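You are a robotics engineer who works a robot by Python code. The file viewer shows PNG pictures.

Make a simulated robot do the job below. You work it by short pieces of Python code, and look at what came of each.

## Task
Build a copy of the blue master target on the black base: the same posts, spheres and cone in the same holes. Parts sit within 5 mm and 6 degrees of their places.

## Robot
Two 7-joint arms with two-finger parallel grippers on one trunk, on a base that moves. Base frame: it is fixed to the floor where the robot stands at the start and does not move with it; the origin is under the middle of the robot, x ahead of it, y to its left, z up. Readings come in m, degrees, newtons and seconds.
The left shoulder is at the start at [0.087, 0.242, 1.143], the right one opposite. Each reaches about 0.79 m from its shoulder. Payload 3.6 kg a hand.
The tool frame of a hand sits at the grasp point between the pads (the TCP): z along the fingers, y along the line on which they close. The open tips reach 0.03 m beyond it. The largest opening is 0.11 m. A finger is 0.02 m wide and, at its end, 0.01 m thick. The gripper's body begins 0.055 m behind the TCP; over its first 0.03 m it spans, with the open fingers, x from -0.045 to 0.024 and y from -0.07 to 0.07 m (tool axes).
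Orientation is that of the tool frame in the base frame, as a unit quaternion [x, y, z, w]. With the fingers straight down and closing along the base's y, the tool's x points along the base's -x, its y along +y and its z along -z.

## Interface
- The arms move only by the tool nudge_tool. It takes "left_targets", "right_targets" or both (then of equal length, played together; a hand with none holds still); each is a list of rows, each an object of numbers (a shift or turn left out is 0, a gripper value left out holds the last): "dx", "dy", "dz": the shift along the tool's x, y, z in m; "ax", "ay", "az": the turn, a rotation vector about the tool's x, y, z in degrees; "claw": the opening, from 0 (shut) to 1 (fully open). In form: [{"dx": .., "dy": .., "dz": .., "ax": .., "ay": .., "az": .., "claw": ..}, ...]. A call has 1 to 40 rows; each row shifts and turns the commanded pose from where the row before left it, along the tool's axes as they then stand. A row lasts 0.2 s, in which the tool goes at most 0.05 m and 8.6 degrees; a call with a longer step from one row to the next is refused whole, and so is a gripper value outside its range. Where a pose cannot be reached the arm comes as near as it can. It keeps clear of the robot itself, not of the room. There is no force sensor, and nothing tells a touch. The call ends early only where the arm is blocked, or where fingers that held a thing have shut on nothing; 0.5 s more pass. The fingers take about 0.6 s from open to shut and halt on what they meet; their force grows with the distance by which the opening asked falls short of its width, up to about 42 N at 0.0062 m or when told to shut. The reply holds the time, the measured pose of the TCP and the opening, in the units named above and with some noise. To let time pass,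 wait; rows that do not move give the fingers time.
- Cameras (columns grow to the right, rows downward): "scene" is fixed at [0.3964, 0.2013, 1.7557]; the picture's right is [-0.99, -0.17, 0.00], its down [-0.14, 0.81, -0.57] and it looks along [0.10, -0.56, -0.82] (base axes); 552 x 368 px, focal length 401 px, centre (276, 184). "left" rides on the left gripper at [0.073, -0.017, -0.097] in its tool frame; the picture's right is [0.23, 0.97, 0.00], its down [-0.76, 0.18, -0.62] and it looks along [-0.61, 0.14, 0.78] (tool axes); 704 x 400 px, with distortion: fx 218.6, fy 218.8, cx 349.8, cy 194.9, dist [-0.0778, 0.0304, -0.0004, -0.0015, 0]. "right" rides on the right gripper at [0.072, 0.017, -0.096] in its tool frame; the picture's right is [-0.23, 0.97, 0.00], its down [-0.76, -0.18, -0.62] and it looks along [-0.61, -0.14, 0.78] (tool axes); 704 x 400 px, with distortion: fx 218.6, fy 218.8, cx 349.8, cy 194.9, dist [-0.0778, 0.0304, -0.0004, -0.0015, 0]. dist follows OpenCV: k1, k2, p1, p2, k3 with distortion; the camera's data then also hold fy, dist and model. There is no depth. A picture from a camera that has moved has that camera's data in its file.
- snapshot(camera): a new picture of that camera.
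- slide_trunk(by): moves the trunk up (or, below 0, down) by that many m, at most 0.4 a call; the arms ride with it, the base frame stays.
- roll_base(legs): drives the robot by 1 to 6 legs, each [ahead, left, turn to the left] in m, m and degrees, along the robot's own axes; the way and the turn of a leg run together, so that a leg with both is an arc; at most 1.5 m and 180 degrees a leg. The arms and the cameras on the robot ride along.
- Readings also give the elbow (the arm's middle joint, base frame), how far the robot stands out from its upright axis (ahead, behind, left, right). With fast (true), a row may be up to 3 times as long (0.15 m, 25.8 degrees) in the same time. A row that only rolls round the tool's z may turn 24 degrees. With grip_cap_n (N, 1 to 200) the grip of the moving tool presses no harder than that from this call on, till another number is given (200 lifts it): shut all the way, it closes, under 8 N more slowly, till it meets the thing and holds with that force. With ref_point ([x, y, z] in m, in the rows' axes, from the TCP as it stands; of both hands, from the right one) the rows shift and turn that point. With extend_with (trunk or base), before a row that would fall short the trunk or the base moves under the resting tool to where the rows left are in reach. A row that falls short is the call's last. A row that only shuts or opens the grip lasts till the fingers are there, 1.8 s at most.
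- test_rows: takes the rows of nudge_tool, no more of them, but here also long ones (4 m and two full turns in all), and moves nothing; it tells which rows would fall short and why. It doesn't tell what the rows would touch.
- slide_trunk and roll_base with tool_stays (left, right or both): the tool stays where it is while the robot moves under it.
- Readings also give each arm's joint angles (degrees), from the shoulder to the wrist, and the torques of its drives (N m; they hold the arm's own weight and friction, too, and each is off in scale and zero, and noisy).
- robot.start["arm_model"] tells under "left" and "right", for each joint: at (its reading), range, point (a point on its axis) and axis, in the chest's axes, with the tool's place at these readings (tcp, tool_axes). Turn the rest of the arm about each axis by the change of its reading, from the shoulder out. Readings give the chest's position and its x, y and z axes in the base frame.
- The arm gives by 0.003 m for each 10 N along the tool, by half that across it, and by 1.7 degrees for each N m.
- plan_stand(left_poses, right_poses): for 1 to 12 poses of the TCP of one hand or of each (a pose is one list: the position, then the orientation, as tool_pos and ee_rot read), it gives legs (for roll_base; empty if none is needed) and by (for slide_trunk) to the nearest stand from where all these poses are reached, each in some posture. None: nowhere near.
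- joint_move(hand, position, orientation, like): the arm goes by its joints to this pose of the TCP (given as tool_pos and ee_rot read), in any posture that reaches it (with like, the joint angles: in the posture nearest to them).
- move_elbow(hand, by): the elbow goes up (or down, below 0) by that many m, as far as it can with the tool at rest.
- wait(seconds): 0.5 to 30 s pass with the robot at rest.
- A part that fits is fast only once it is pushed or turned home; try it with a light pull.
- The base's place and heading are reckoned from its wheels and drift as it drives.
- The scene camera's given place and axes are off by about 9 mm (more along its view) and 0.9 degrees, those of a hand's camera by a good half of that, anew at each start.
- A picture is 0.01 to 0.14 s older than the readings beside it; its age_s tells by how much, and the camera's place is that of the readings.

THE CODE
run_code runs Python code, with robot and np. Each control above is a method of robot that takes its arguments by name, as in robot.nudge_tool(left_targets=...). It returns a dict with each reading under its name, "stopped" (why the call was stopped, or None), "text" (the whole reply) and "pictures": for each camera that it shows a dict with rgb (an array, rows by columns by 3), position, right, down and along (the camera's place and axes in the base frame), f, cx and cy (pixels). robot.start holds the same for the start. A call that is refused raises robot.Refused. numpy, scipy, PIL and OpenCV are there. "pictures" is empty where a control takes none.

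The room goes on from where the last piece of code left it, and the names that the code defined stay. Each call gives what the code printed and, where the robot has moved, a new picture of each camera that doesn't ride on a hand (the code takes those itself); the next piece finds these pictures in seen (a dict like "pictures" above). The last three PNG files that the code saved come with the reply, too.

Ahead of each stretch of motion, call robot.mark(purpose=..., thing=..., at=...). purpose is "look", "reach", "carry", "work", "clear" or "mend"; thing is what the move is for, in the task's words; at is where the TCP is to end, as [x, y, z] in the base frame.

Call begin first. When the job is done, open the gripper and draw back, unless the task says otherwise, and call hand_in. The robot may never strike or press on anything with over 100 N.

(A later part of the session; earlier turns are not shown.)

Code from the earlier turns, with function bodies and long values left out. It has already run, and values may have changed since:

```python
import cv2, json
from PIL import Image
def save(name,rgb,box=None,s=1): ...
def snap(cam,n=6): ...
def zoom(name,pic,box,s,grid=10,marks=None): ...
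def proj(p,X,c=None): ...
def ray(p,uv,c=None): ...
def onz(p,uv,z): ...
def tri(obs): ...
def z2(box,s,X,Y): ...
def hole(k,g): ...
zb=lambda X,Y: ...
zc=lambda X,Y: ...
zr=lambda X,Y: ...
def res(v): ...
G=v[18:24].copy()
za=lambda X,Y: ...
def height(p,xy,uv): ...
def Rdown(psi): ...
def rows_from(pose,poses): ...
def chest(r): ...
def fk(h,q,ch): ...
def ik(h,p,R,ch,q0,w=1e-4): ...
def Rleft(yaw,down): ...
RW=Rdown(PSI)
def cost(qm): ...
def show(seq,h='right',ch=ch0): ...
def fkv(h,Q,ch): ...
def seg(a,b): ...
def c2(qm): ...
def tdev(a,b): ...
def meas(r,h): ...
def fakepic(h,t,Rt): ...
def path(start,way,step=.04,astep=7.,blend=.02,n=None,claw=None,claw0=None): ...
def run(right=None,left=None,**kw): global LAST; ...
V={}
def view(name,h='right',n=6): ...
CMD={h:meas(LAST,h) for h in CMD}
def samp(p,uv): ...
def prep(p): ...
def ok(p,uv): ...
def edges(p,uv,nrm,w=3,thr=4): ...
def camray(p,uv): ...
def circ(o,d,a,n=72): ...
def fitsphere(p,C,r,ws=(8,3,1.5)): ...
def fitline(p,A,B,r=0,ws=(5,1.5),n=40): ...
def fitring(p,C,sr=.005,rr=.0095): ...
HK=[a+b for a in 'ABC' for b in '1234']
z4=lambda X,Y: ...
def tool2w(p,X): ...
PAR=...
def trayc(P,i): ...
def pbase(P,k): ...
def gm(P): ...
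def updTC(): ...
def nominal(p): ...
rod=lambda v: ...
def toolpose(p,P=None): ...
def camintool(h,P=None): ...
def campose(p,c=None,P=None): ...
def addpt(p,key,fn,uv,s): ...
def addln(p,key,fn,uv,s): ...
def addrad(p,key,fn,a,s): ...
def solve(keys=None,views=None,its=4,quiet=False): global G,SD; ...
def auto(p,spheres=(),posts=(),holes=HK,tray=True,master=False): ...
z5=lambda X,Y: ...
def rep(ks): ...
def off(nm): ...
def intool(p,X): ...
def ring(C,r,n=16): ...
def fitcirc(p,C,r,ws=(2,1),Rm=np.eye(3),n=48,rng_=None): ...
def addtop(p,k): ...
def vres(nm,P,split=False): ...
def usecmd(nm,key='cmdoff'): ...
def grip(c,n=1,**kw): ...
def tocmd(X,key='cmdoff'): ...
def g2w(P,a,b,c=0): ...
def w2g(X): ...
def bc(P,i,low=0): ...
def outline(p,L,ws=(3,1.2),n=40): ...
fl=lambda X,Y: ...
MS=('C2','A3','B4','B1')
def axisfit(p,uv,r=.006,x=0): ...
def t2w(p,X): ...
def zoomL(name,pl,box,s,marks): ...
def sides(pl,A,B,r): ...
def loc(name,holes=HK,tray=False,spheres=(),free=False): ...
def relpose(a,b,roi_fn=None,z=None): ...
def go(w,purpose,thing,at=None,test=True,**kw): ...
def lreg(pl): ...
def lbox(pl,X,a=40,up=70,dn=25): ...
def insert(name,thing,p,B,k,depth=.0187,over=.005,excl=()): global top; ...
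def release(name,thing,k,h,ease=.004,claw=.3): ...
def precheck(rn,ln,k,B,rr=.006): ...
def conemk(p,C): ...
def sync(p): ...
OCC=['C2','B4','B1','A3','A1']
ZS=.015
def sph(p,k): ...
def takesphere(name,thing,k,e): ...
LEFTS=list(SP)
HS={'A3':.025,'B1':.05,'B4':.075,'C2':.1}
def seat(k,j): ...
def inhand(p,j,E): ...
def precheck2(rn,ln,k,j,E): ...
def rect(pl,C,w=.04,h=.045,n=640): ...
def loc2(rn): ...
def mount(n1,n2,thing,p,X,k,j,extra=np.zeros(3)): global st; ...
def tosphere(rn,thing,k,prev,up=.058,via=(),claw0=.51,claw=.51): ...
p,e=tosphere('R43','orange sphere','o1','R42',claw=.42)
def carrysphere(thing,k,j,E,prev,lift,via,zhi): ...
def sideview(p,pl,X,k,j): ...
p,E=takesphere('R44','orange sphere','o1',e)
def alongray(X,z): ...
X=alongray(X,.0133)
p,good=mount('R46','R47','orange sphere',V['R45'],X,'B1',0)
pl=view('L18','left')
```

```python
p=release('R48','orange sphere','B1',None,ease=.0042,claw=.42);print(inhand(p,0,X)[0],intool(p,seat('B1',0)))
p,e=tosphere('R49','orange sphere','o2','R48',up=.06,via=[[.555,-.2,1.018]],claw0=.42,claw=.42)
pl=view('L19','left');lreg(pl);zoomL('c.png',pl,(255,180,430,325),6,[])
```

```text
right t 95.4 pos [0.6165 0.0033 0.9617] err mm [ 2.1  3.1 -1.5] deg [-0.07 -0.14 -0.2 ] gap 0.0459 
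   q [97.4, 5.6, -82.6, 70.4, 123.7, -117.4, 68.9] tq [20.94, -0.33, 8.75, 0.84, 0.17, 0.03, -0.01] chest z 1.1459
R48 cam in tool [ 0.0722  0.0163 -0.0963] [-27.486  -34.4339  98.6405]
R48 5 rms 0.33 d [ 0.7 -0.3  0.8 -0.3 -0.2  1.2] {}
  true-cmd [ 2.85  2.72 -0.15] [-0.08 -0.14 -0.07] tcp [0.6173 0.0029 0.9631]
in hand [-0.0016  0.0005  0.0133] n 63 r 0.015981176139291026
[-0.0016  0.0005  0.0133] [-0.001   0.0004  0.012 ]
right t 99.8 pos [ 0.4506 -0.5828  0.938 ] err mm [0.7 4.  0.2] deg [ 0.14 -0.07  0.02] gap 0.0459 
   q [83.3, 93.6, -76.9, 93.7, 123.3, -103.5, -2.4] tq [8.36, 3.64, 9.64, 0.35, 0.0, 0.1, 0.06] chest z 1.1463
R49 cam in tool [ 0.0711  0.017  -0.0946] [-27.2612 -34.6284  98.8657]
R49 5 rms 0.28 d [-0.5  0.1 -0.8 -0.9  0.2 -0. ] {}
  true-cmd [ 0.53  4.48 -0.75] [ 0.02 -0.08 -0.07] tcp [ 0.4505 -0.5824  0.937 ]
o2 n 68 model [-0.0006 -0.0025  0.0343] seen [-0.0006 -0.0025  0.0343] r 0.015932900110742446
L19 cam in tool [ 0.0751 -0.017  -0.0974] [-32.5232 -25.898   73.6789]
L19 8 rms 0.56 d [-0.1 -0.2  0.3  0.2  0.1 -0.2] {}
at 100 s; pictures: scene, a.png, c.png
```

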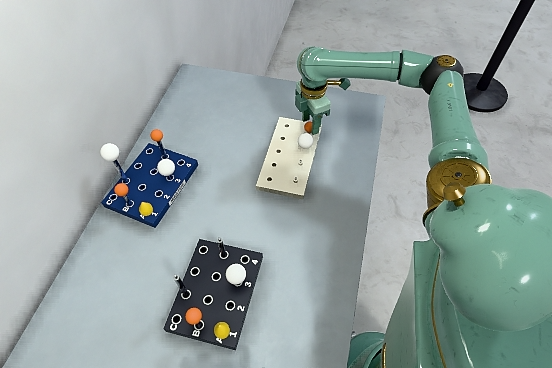

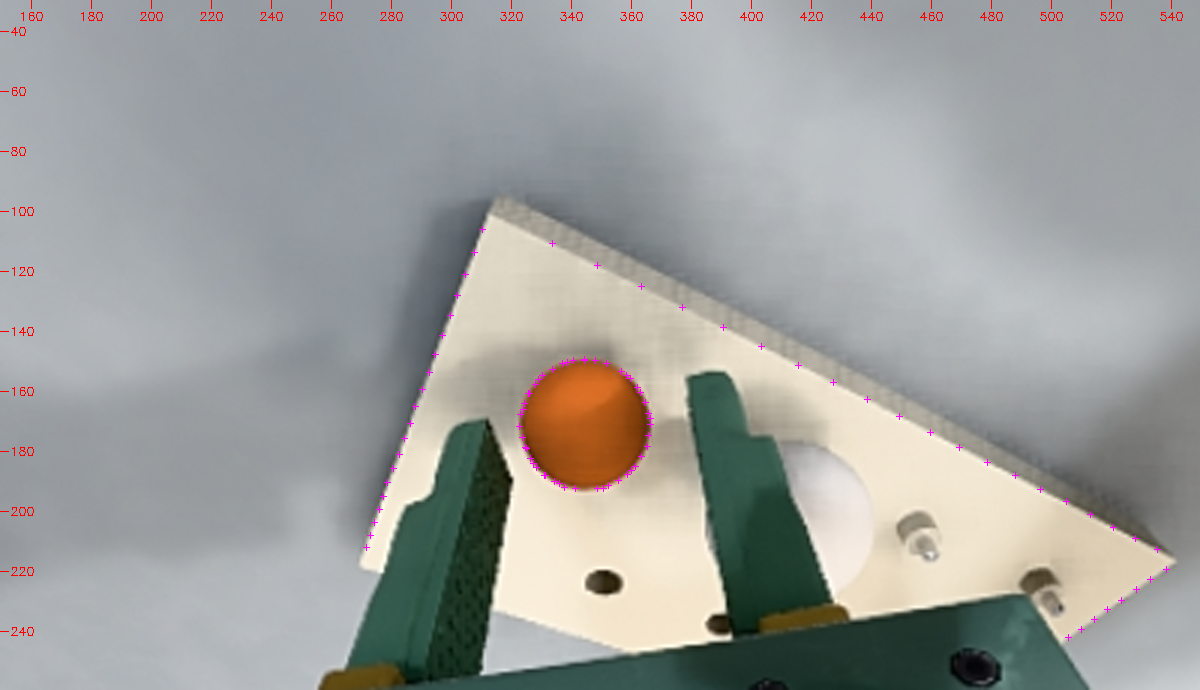

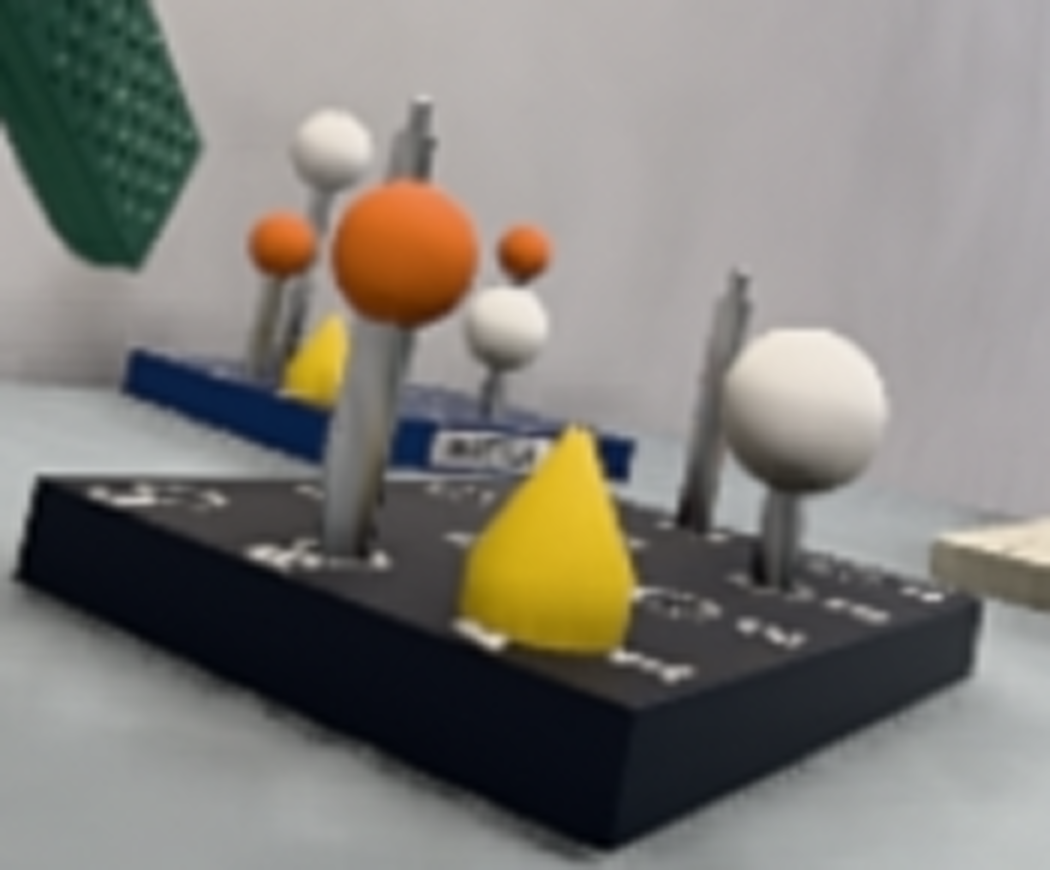

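```python
p,E=takesphere('R50','orange sphere','o2',e);LEFTS.remove('o2');EM=intool(p,PAR['o2'])
r=carrysphere('orange sphere','B4',0,E,'R50',.072,[],.038)
p,pl,X=precheck2('R51','L20','B4',0,E);u=sideview(p,pl,X,'B4',0)
f=fitcirc(p,hole('B4',G)+[0,0,.075],.006,rng_=(110,290),n=30);print(f and (f[1:3],f[4]-hole('B4',G)))
```

```text
right t 101.6 pos [ 0.4516 -0.5836  0.9206] err mm [-0.1  4.8  2.1] deg [0.18 0.18 0.02] gap 0.0299 
   q [81.7, 92.8, -78.3, 92.4, 121.3, -99.5, -4.7] tq [8.78, 3.13, 9.86, -0.26, -0.06, 0.14, 0.02] chest z 1.1463
R50 cam in tool [ 0.0727  0.0136 -0.0934] [-27.3829 -34.7069  98.7581]
R50 3 rms 0.26 d [ 0.3 -0.2 -1.1 -0.5  0.  -0.3] {}
  true-cmd [0.82 3.4  0.44] [ 0.11  0.11 -0.04] tcp [ 0.4525 -0.585   0.9189]
o2 n 42 model [-0.0005  0.0007  0.0162] seen [-0.0003  0.0002  0.0162] r 0.015871080767789363
[[ 0.5319 -0.3654  1.0112]
 [ 0.5445 -0.3302  1.0145]
 [ 0.5572 -0.295   1.0178]
 [ 0.5699 -0.2598  1.0211]
 [ 0.5825 -0.2246  1.0243]
 [ 0.5952 -0.1894  1.0276]
 [ 0.603  -0.1676  1.0228]
 [ 0.6032 -0.1673  1.0097]]
right t 105.4 pos [ 0.6068 -0.1642  1.0133] err mm [3.6 3.1 3.6] deg [ 0.14 -0.07  0.02] gap 0.0299 
   q [101.7, 33.2, -80.7, 90.5, 134.2, -124.1, 65.9] tq [19.11, -0.14, 9.82, 0.62, 0.08, 0.1, -0.05] chest z 1.1465
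R51 cam in tool [ 0.0723  0.016  -0.0951] [-27.1649 -34.6334  98.8728]
R51 6 rms 0.26 d [-0.3 -0.  -0.5 -0.3  0.1 -0. ] {}
  true-cmd [3.56 2.72 3.13] [ 0.02 -0.07 -0.08] tcp [ 0.6067 -0.1645  1.0128]
R51 10 rms 1.25 d [-0.3  0.  -0.5 -0.1 -0.2  0.1] {'bo((0, 0), (1, 0))': 4.0}
in hand [-0.0004  0.      0.0162] n 37 r 0.01588142144653074
pin in tool [0.0015 0.002  0.0397] off (array([0.0035, 0.0028, 0.0032]), array([ 0.0288, -0.0926, -0.0712]))
L20 cam in tool [ 0.0716 -0.016  -0.0964] [-32.6061 -25.9118  73.7056]
L20 8 rms 0.46 d [-0.  -0.2  0.2  0.3  0.1 -0.1] {}
pred offset mm -2.258602444944688 [-0.9347 -0.3554  0.    ] [0.9695 0.245  0.    ]
((np.float64(0.006020862763042256), 24), array([-0.0001,  0.0006,  0.075 ]))
at 105 s; pictures: scene, b.png, c.png
```

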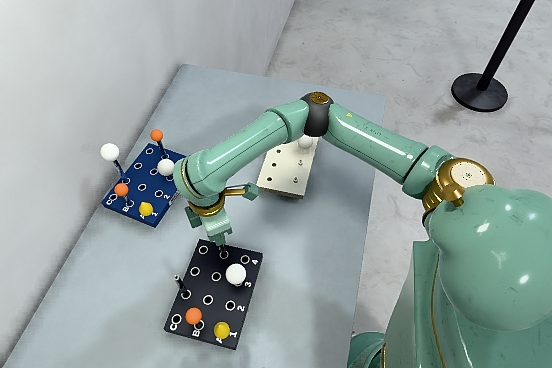

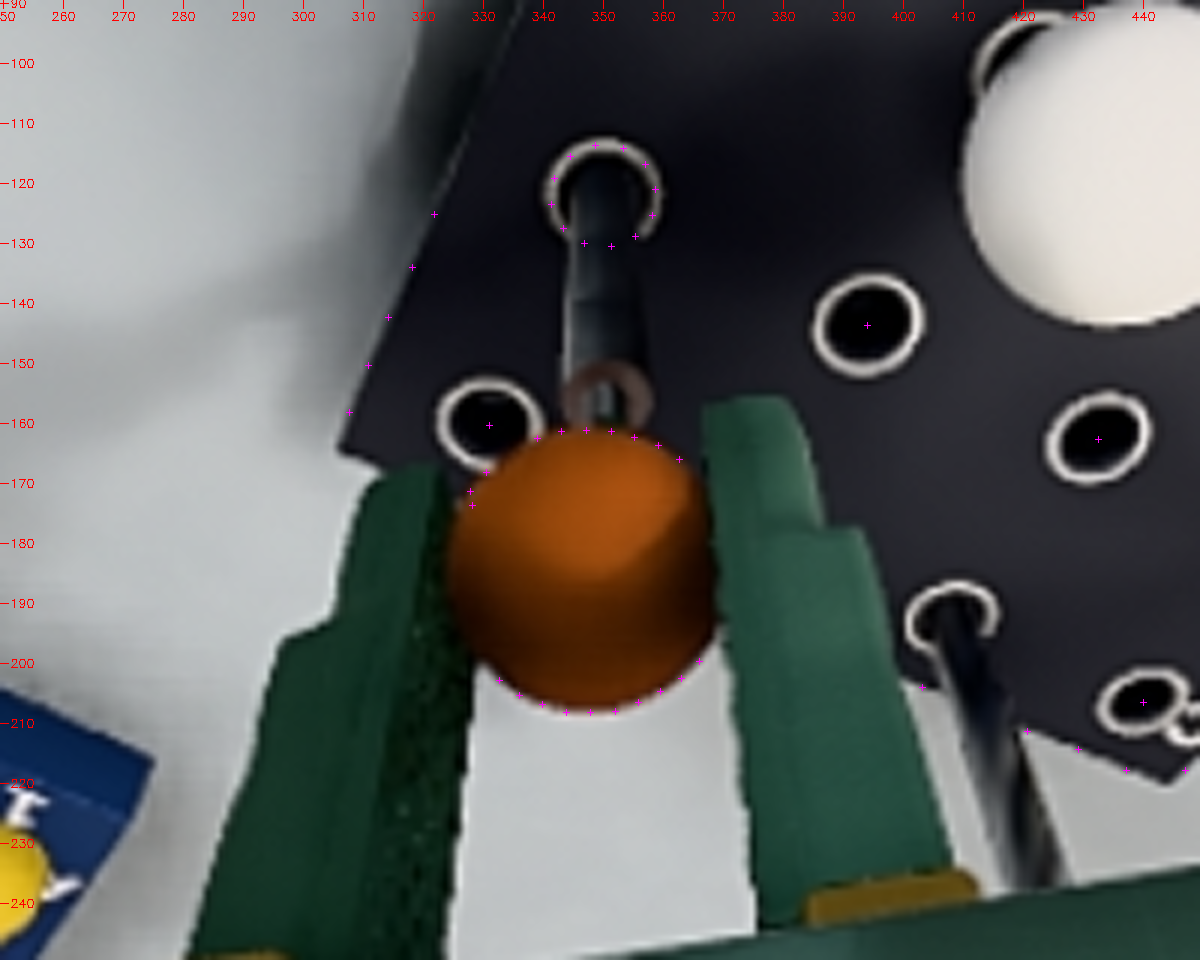

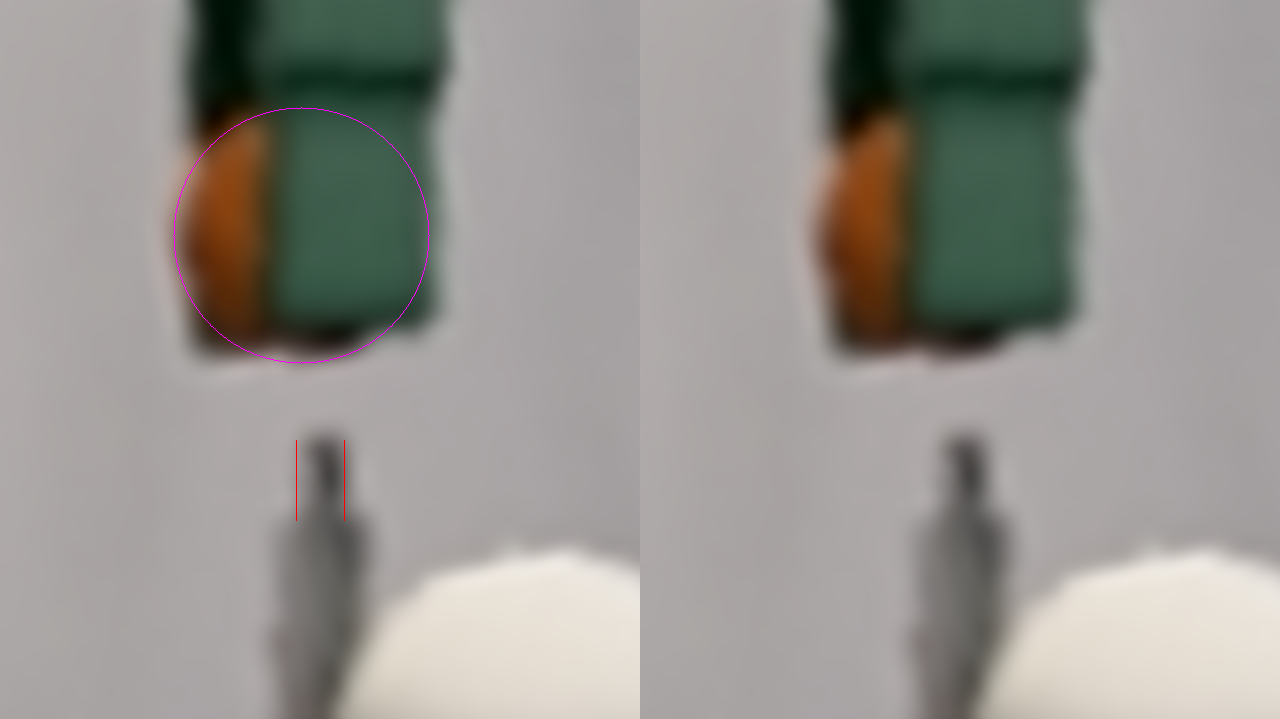

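```python
p,good=mount('R52','R53','orange sphere',V['R51'],X,'B4',0,np.array([0,.0004,0]));print(good)
if good:
    p=release('R54','orange sphere','B4',None,ease=max(p['give'],.002),claw=.51);print(inhand(p,0,X)[0],intool(p,seat('B4',0)))
    p,e=tosphere('R55','white sphere','w2','R54',up=.048)
pl=view('L21','left');lreg(pl);zoomL('c.png',pl,(255,180,430,325),6,[])
```

```text
right t 106.5 pos [ 0.6031 -0.1626  0.9944] err mm [2.6 3.7 0.3] deg [0.   0.   0.02] gap 0.0299 
   q [98.4, 33.6, -79.1, 92.0, 131.4, -123.7, 66.3] tq [19.44, 0.1, 9.68, 0.98, 0.1, 0.07, -0.01] chest z 1.1469
R52 cam in tool [ 0.0724  0.0147 -0.0967] [-27.464  -34.6037  98.8359]
R52 5 rms 0.4 d [ 0.  -0.8  0.5  0.1 -0.1 -0.5] {}
  true-cmd [3.03 2.3  1.48] [ 0.02 -0.04 -0.07] tcp [ 0.6036 -0.164   0.9956]
R52 8 rms 1.16 d [ 0.  -0.7  0.3  1.  -0.3 -0.2] {'bo((0, 0), (1, 0))': 3.6}
in hand [-0.0004  0.      0.0162] n 35 r 0.01592473679164353
sphere - seat mm [-0.5  0.   3.1] give -0.0018845893953879367
right t 107.4 pos [ 0.6041 -0.161   0.9925] err mm [3.6 5.3 7.4] deg [ 0.14 -0.07 -0.09] gap 0.0299 
   q [97.8, 33.4, -79.1, 91.8, 130.7, -123.2, 65.9] tq [11.88, 0.32, 3.97, 0.37, -0.27, 0.04, -0.06] chest z 1.1476
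R53 cam in tool [ 0.0744  0.0155 -0.0955] [-27.4099 -34.5336  98.68  ]
R53 5 rms 0.51 d [-0.6 -0.7 -0.1  0.  -0.   0.1] {}
  true-cmd [2.56 3.79 7.47] [ 0.12 -0.09 -0.06] tcp [ 0.6031 -0.1625  0.9926]
R53 8 rms 1.15 d [-0.6 -0.6 -0.3  0.9 -0.1  0.2] {'bo((0, 0), (1, 0))': 3.6}
in hand [-0.0004  0.0001  0.0162] n 37 r 0.01592277986081286
sphere - seat mm [-0.9  1.5  0.1] give 0.00411907715519233
True
right t 108.2 pos [ 0.6036 -0.1626  0.9896] err mm [3.1 3.7 0.4] deg [-0.14  0.07  0.02] gap 0.0556 
   q [97.8, 33.4, -79.3, 91.9, 130.7, -123.3, 66.0] tq [19.2, 0.13, 9.59, 0.27, 0.13, -0.03, -0.04] chest z 1.1463
R54 cam in tool [ 0.0727  0.0162 -0.0957] [-27.4406 -34.4528  98.7741]
R54 4 rms 0.28 d [-0.2 -0.4  0.3 -0.1 -0.1  0. ] {}
  true-cmd [2.84 3.05 1.  ] [-0.14  0.09  0.01] tcp [ 0.6034 -0.1633  0.9902]
in hand [-0.0023 -0.0014  0.0162] n 68 r 0.016084940089672775
[-0.0023 -0.0014  0.0162] [-0.0006 -0.0009  0.0141]
right t 111.4 pos [ 0.4549 -0.5251  0.9429] err mm [ 0.3  2.3 -0.1] deg [-0.07  0.22  0.02] gap 0.0556 
   q [83.5, 92.7, -75.1, 104.5, 123.8, -106.3, 10.7] tq [8.32, 2.85, 9.51, 0.36, 0.01, 0.09, 0.08] chest z 1.1464
R55 cam in tool [ 0.0717  0.0163 -0.0961] [-27.3493 -34.6381  98.7164]
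R55 6 rms 0.38 d [0.5 1.2 0.  0.  0.5 0.2] {}
  true-cmd [1.11 3.47 0.38] [-0.12  0.2   0.01] tcp [ 0.4557 -0.5239  0.9434]
w2 n 52 model [-0.0012 -0.0015  0.034 ] seen [-0.0009 -0.0014  0.034 ] r 0.021780095537508034
L21 cam in tool [ 0.0732 -0.0164 -0.0974] [-32.6115 -25.9176  73.7223]
L21 8 rms 0.49 d [-0.1 -0.2  0.3  0.2  0.1 -0.3] {}
at 111 s; pictures: scene, a.png, c.png
```

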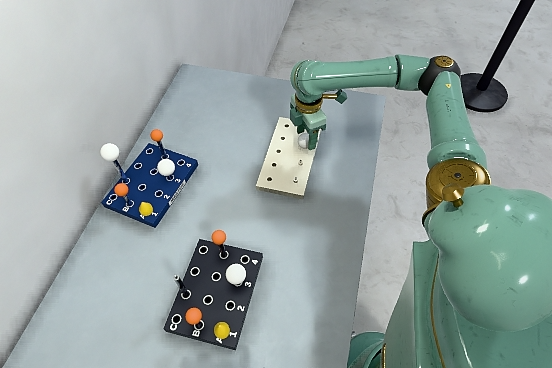

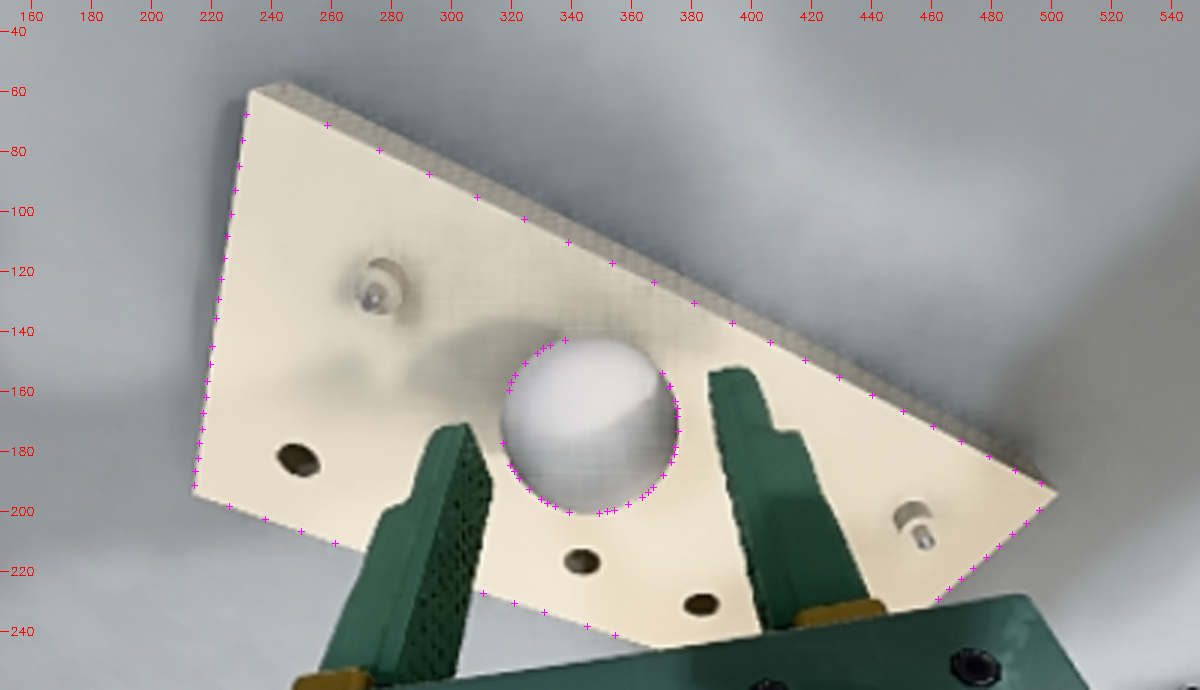

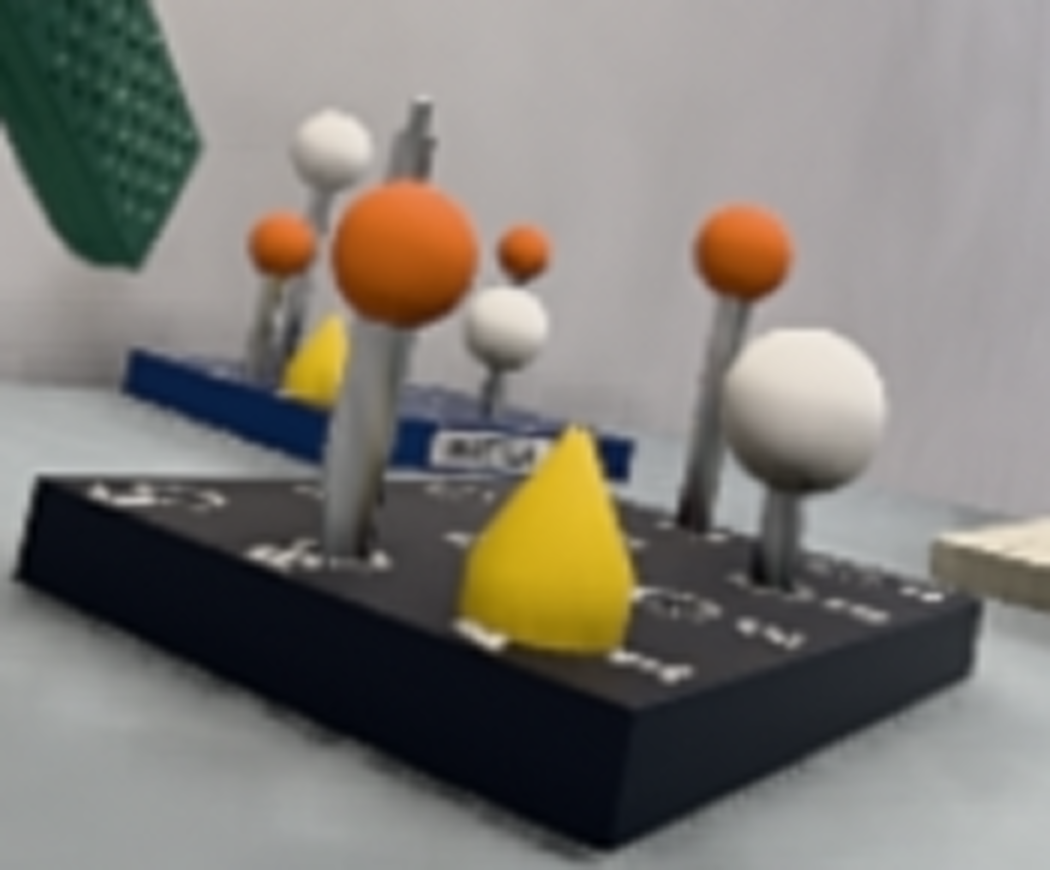

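```python
p,E=takesphere('R56','white sphere','w2',e);LEFTS.remove('w2');EM=intool(p,PAR['w2'])
r=carrysphere('white sphere','C2',1,E,'R56',.045,[[.55,-.32,1.054]],.037)
p,pl,X=precheck2('R57','L22','C2',1,E);u=sideview(p,pl,X,'C2',1)
```

```text
right t 113.2 pos [ 0.4583 -0.5252  0.9255] err mm [2.4 2.6 1.5] deg [-0.1   0.33  0.02] gap 0.0413 
   q [81.7, 92.0, -76.5, 103.6, 121.1, -102.3, 8.6] tq [9.22, 2.99, 10.2, 0.11, -0.06, 0.14, 0.04] chest z 1.1464
R56 cam in tool [ 0.0729  0.0166 -0.0953] [-27.4344 -34.5831  98.7431]
R56 3 rms 0.24 d [-0.4  0.4 -0.5  0.1  0.2 -0.3] {}
  true-cmd [1.82 2.81 1.1 ] [-0.11  0.31 -0.01] tcp [ 0.4577 -0.525   0.9251]
w2 n 41 model [-0.0001  0.0006  0.0157] seen [-0.0002 -0.0001  0.0157] r 0.021809841087146915
[[ 0.5763 -0.2592  1.0554]
 [ 0.5916 -0.2238  1.0562]
 [ 0.6069 -0.1884  1.0569]
 [ 0.6222 -0.153   1.0577]
 [ 0.6375 -0.1176  1.0585]
 [ 0.6528 -0.0822  1.0593]
 [ 0.6626 -0.0596  1.0543]
 [ 0.6628 -0.0591  1.0408]]
right t 117.8 pos [ 0.6653 -0.0569  1.0405] err mm [ 2.5  2.2 -0.3] deg [-0.03  0.11  0.02] gap 0.0413 
   q [105.6, 8.1, -79.9, 58.4, 133.9, -127.4, 60.9] tq [21.92, -0.56, 8.05, 0.42, 0.1, 0.03, -0.02] chest z 1.1462
R57 cam in tool [ 0.0735  0.0157 -0.096 ] [-27.2404 -34.4426  98.7432]
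R57 6 rms 0.2 d [ 0.8 -0.3  0.5 -0.1 -0.4 -0.1] {}
  true-cmd [3.06 1.3  0.54] [-0.12  0.13  0.01] tcp [ 0.6659 -0.0578  1.0414]
R57 8 rms 0.27 d [ 0.8 -0.3  0.5  0.  -0.4 -0.1] {}
in hand [-0.0002 -0.0001  0.0157] n 39 r 0.0218719923406668
pin in tool [-0.0005  0.0018  0.0432] off (array([0.0031, 0.0013, 0.0005]), array([-0.1118,  0.133 ,  0.0111]))
L22 cam in tool [ 0.0732 -0.0164 -0.0975] [-32.5414 -25.9491  73.7586]
L22 8 rms 0.51 d [ 0.   0.   0.1 -0.1  0.3  0.1] {}
pred offset mm 0.21868433174010404 [-0.8104 -0.5858  0.    ] [ 0.9999 -0.015   0.    ]
at 118 s; pictures: scene, b.png, c.png
```

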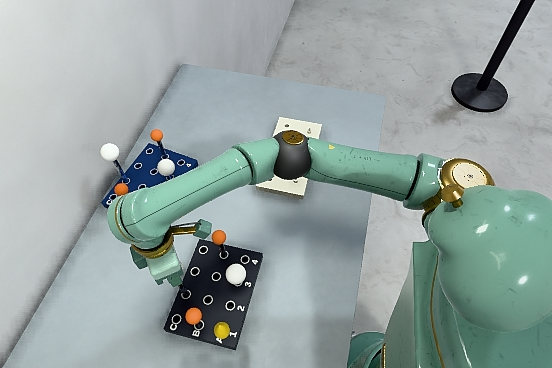

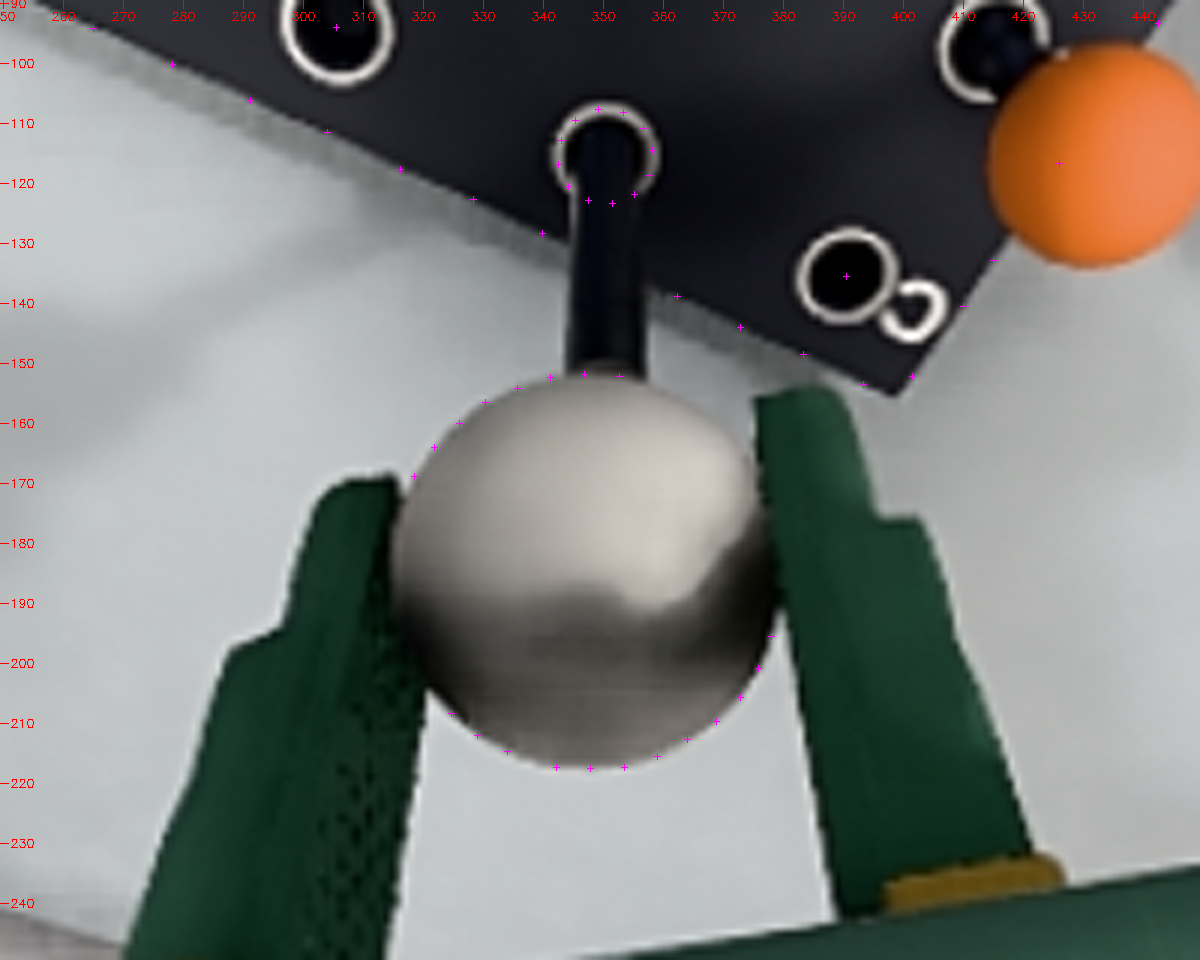

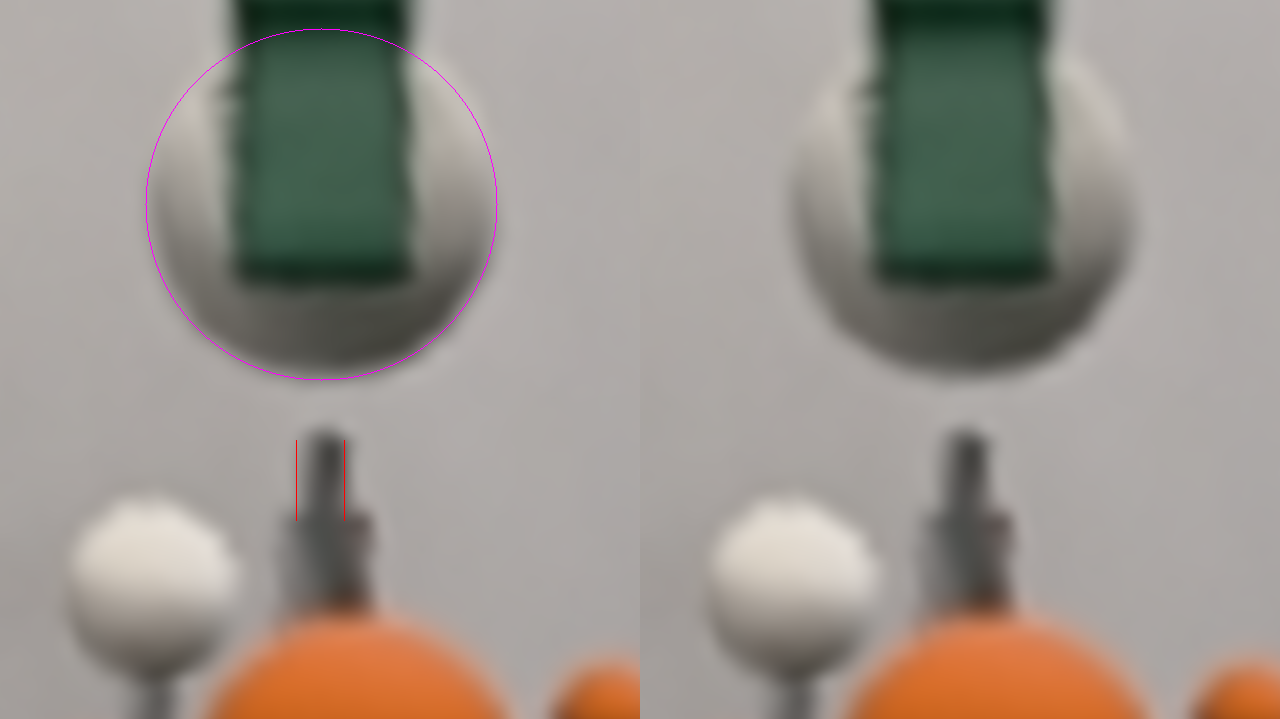

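```python
p,good=mount('R58','R59','white sphere',V['R57'],X,'C2',1,.0002*u+np.array([0,0,.0005]));print(good)
pl=view('L23','left');lreg(pl);u=sideview(p,pl,X,'C2',1)
```

```text
right t 118.9 pos [ 0.6654 -0.0562  1.0281] err mm [ 3.7  1.4 -0.2] deg [-0.03  0.11  0.02] gap 0.0413 
   q [103.5, 8.2, -78.4, 59.3, 131.6, -127.5, 61.5] tq [21.49, 0.03, 7.89, 1.06, 0.03, 0.11, -0.05] chest z 1.146
R58 cam in tool [ 0.0718  0.0164 -0.0972] [-27.3368 -34.5624  98.8489]
R58 6 rms 0.28 d [-0.4 -0.6  0.5 -0.3  0.1  0.4] {}
  true-cmd [3.54 0.89 1.18] [-0.09  0.11 -0.02] tcp [ 0.6653 -0.0568  1.0295]
R58 8 rms 0.29 d [-0.4 -0.6  0.5 -0.2 -0.1  0.5] {}
in hand [-0.0002 -0.0001  0.0157] n 37 r 0.021872988006447366
sphere - seat mm [ 0.3 -0.5  6.2] give 0.0006636067275456181
right t 119.8 pos [ 0.6663 -0.0567  1.0241] err mm [4.6 0.9 4.8] deg [0.22 0.43 0.17] gap 0.0413 
   q [102.7, 8.2, -78.2, 59.1, 130.7, -126.7, 60.7] tq [17.94, -0.09, 5.75, 0.28, -0.31, -0.17, -0.04] chest z 1.1462
R59 cam in tool [ 0.0726  0.0178 -0.0954] [-27.375  -34.5852  98.8197]
R59 6 rms 0.3 d [-0.3 -0.1 -0.8 -0.  -0.1 -0.4] {}
  true-cmd [3.86 1.09 4.15] [0.2  0.41 0.09] tcp [ 0.6656 -0.0566  1.0235]
R59 8 rms 0.33 d [-0.4 -0.1 -0.8 -0.  -0.3 -0.3] {}
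in hand [-0.0003 -0.0001  0.0157] n 41 r 0.021857081956792174
sphere - seat mm [ 0.5 -0.2  0.1] give 0.0036343322956966517
True
L23 cam in tool [ 0.0731 -0.0172 -0.0989] [-32.6228 -25.6664  73.7014]
L23 8 rms 1.45 d [-0.3 -0.1  0.3  0.2  0.4 -0.3] {'bo((1, 0), (2, 0))': 5.4}
pred offset mm -0.3096207576721207 [-0.81   -0.5864  0.    ] [ 0.9999 -0.0157  0.    ]
at 120 s; pictures: scene, c.png
```

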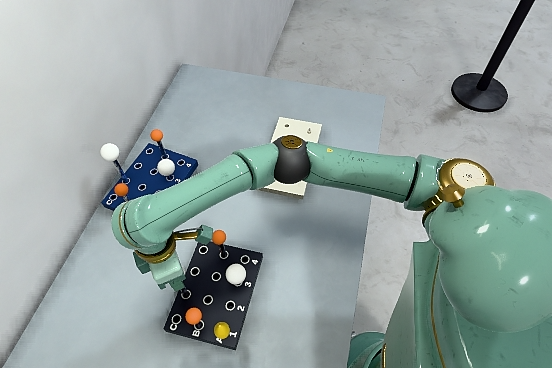

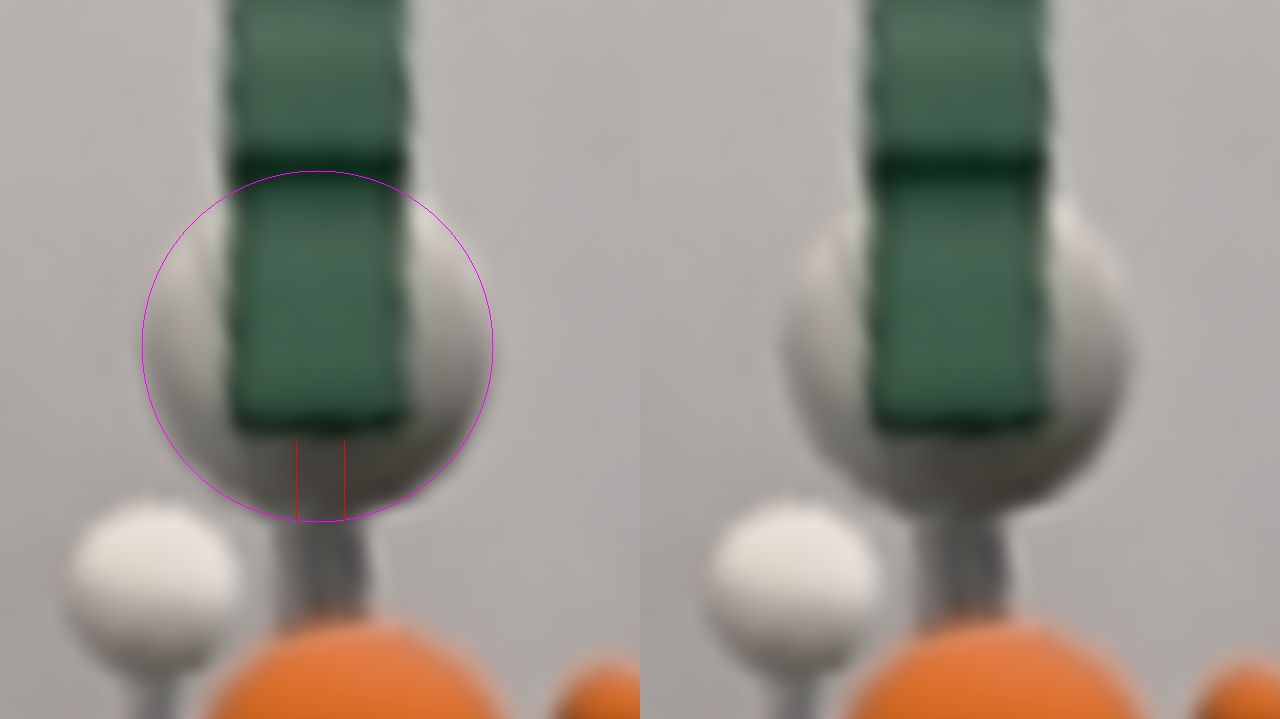

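```python
p=release('R60','white sphere','C2',None,ease=.0037,claw=.6)
c=CMD['right'][0]
w=path(CMD['right'],[(c+[-.012,-.0085,.058],RW),([.47,-.26,1.085],RW)],blend=.02)
w=[(a,b,.6+.4*np.clip((i-2)/3,0,1)) for i,(a,b,_) in enumerate(w)]
r=go(w,'clear','finished target')
p=loc('R61',holes=[x for x in HK if x not in OCC],free=True);pl=view('L24','left');lreg(pl);S3=snap('scene',10);S3['name']='S3';prep(S3)
for i,k in enumerate(MS):
    j=int(i<2);ob=[]
    for q in(p,pl,S3):
        f=fitsphere(q,seat(k,j),PAR['rad'][j],ws=(4,2,1.2))
        if f and f[2]>=28:ob.append((q,f[0]))
    if len(ob)>1:
        Xk,rs=tri(ob);print(k,len(ob),'centre - hole mm',np.round((Xk-hole(k,G))*1e3,1),'master height',round(PAR['mh'][i]*1e3,1),rs)
print('base shift',[np.round((fitring(S3,hole(k,G))[3]-hole(k,G))*1e3,1) for k in('C1','C4','A2')],'master shift',[np.round((fitring(S3,hole(k,gm(PAR)))[3]-hole(k,gm(PAR)))*1e3,1) for k in('C4','A2')])
zoom('a.png',S3,(85,95,335,360),4,0);zoom('b.png',p,(250,80,600,300),3,0);zoomL('c.png',pl,(255,165,430,325),6,list(proj(pl,hole('A1',G)+np.array([[0,0,.04]]))))
```

```text
right t 121.1 pos [ 0.6644 -0.0562  1.0242] err mm [2.7 1.4 1.2] deg [-0.07  0.22 -0.34] gap 0.0662 
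   q [102.9, 8.2, -78.5, 59.5, 130.9, -126.8, 61.4] tq [22.1, -0.52, 7.54, 1.05, 0.12, 0.04, 0.05] chest z 1.146
R60 cam in tool [ 0.0719  0.0173 -0.0946] [-27.5838 -34.5542  98.7145]
R60 6 rms 0.3 d [ 0.8  0.   0.2 -0.  -0.4  0.3] {}
  true-cmd [3.42 1.87 1.23] [-0.02  0.15 -0.31] tcp [ 0.6652 -0.0558  1.0243]
right t 123.6 pos [ 0.4723 -0.2571  1.0865] err mm [2.3 2.9 1.5] deg [-0.07 -0.14 -0.2 ] gap 0.1101 
   q [115.9, 59.5, -81.2, 121.1, 156.5, -131.7, 77.9] tq [13.89, -2.2, 7.93, -2.42, 0.16, 0.0, 0.06] chest z 1.1471
R61 cam in tool [ 0.0729  0.0172 -0.0961] [-27.4692 -34.3395  98.7997]
R61 4 rms 0.26 d [-0.1 -0.2  0.2  0.1 -0.3  0.4] {}
  true-cmd [1.8  2.74 2.15] [-0.04 -0.09 -0.17] tcp [ 0.4718 -0.2573  1.0872]
L24 cam in tool [ 0.0733 -0.0165 -0.0975] [-32.5002 -25.8075  73.7678]
L24 8 rms 0.54 d [-0.1 -0.1  0.2 -0.1  0.2 -0.1] {}
C2 2 centre - hole mm [ -0.6  -0.4 122.2] master height 122.3 [array([-0.22, -0.07]), array([-0.19,  0.08])]
A3 3 centre - hole mm [-0.4  0.3 46.8] master height 46.5 [array([-0.03,  0.2 ]), array([ 0.06, -0.09]), array([ 0.15, -0.  ])]
B4 3 centre - hole mm [-0.2  0.2 90. ] master height 89.6 [array([-0.03,  0.05]), array([0.06, 0.01]), array([0.08, 0.01])]
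B1 2 centre - hole mm [-0.7  0.1 65.4] master height 65.0 [array([0.05, 0.01]), array([ 0.03, -0.02])]
base shift [array([-0. ,  0.1,  0. ]), array([-0.1,  0.1,  0. ]), array([ 0. , -0.1,  0. ])] master shift [array([ 0.3, -0.2,  0. ]), array([ 0. , -0.3,  0. ])]
at 124 s; pictures: scene, a.png, b.png, c.png
```

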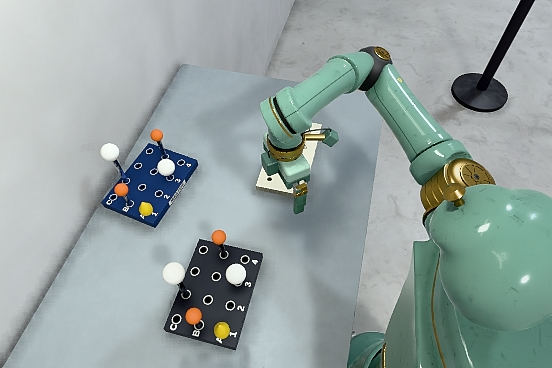

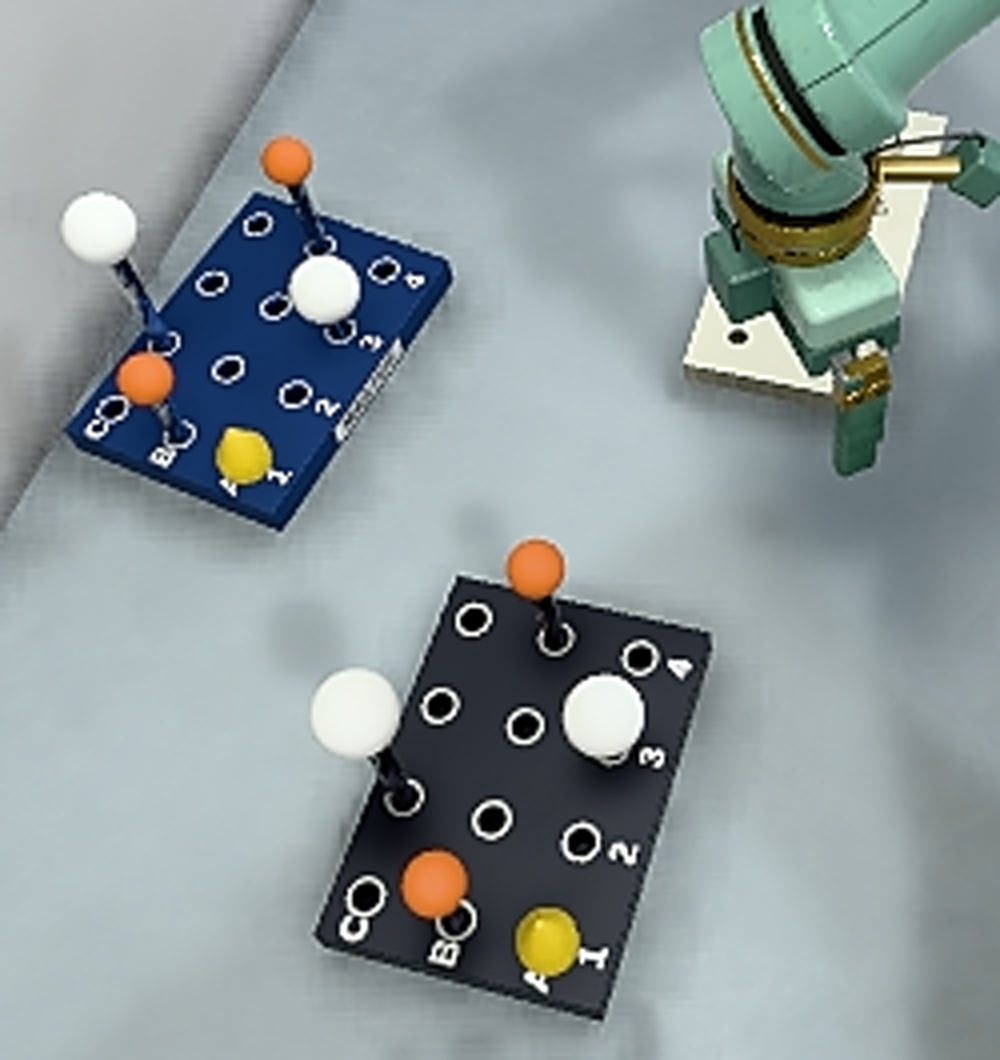

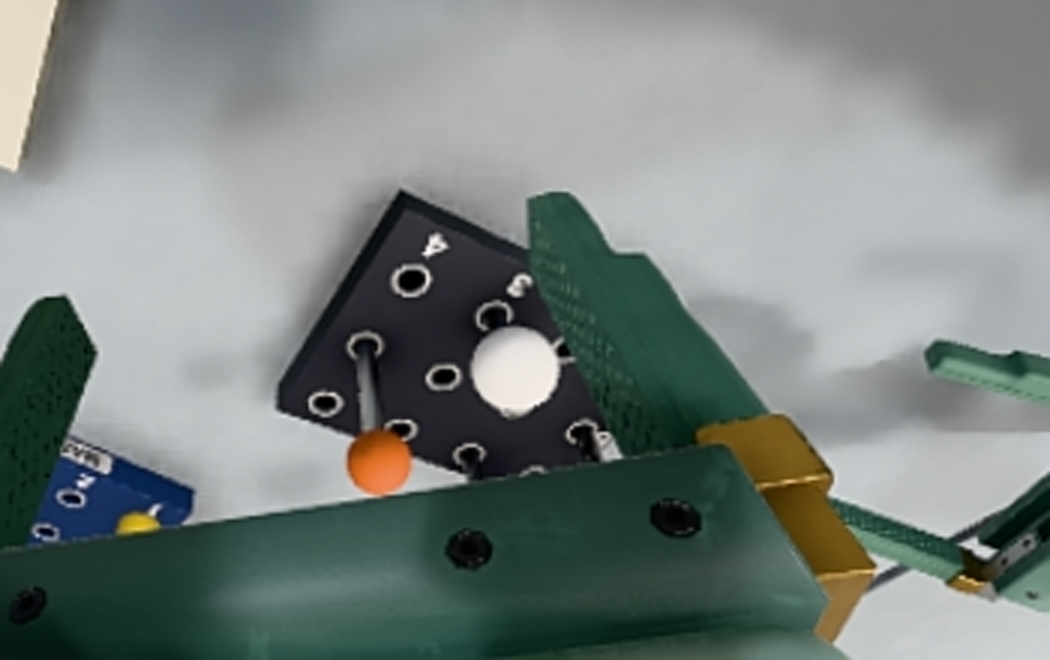

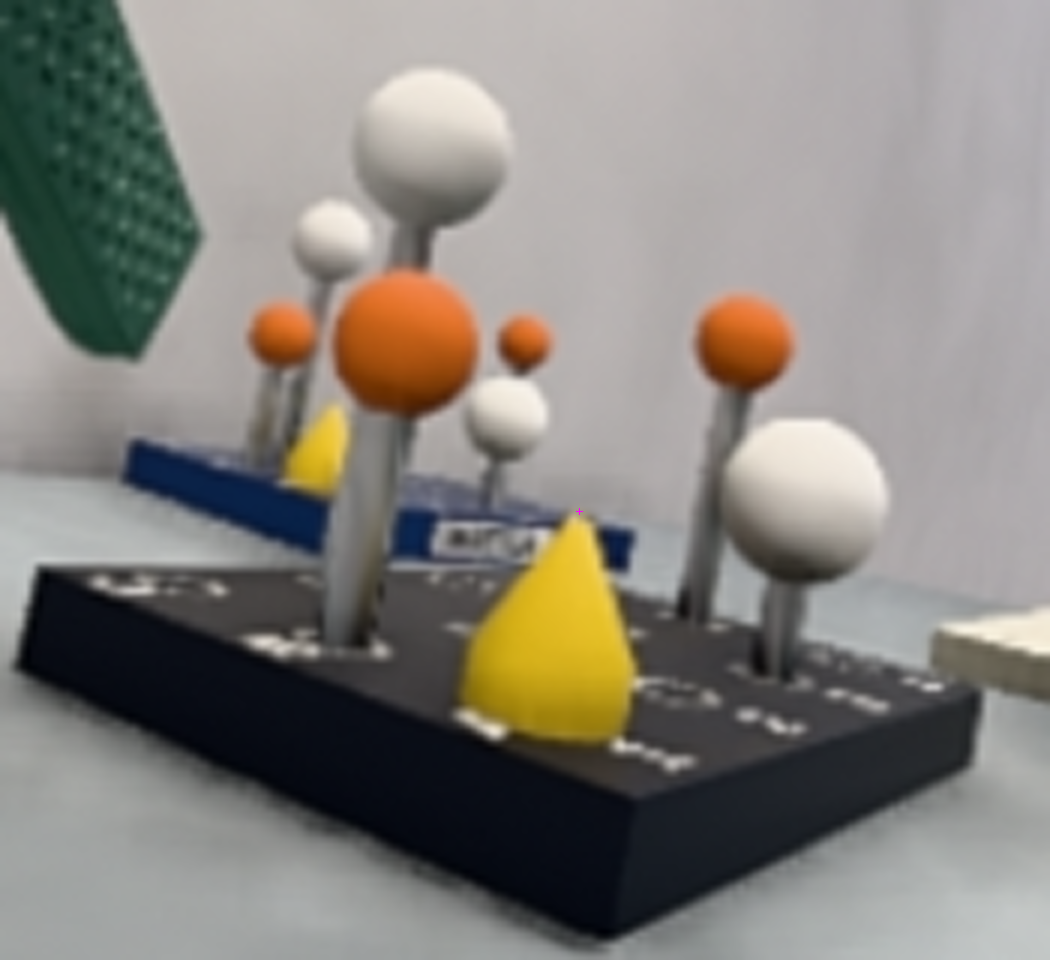

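Request:
hand_in()

```text
Handed in.
```

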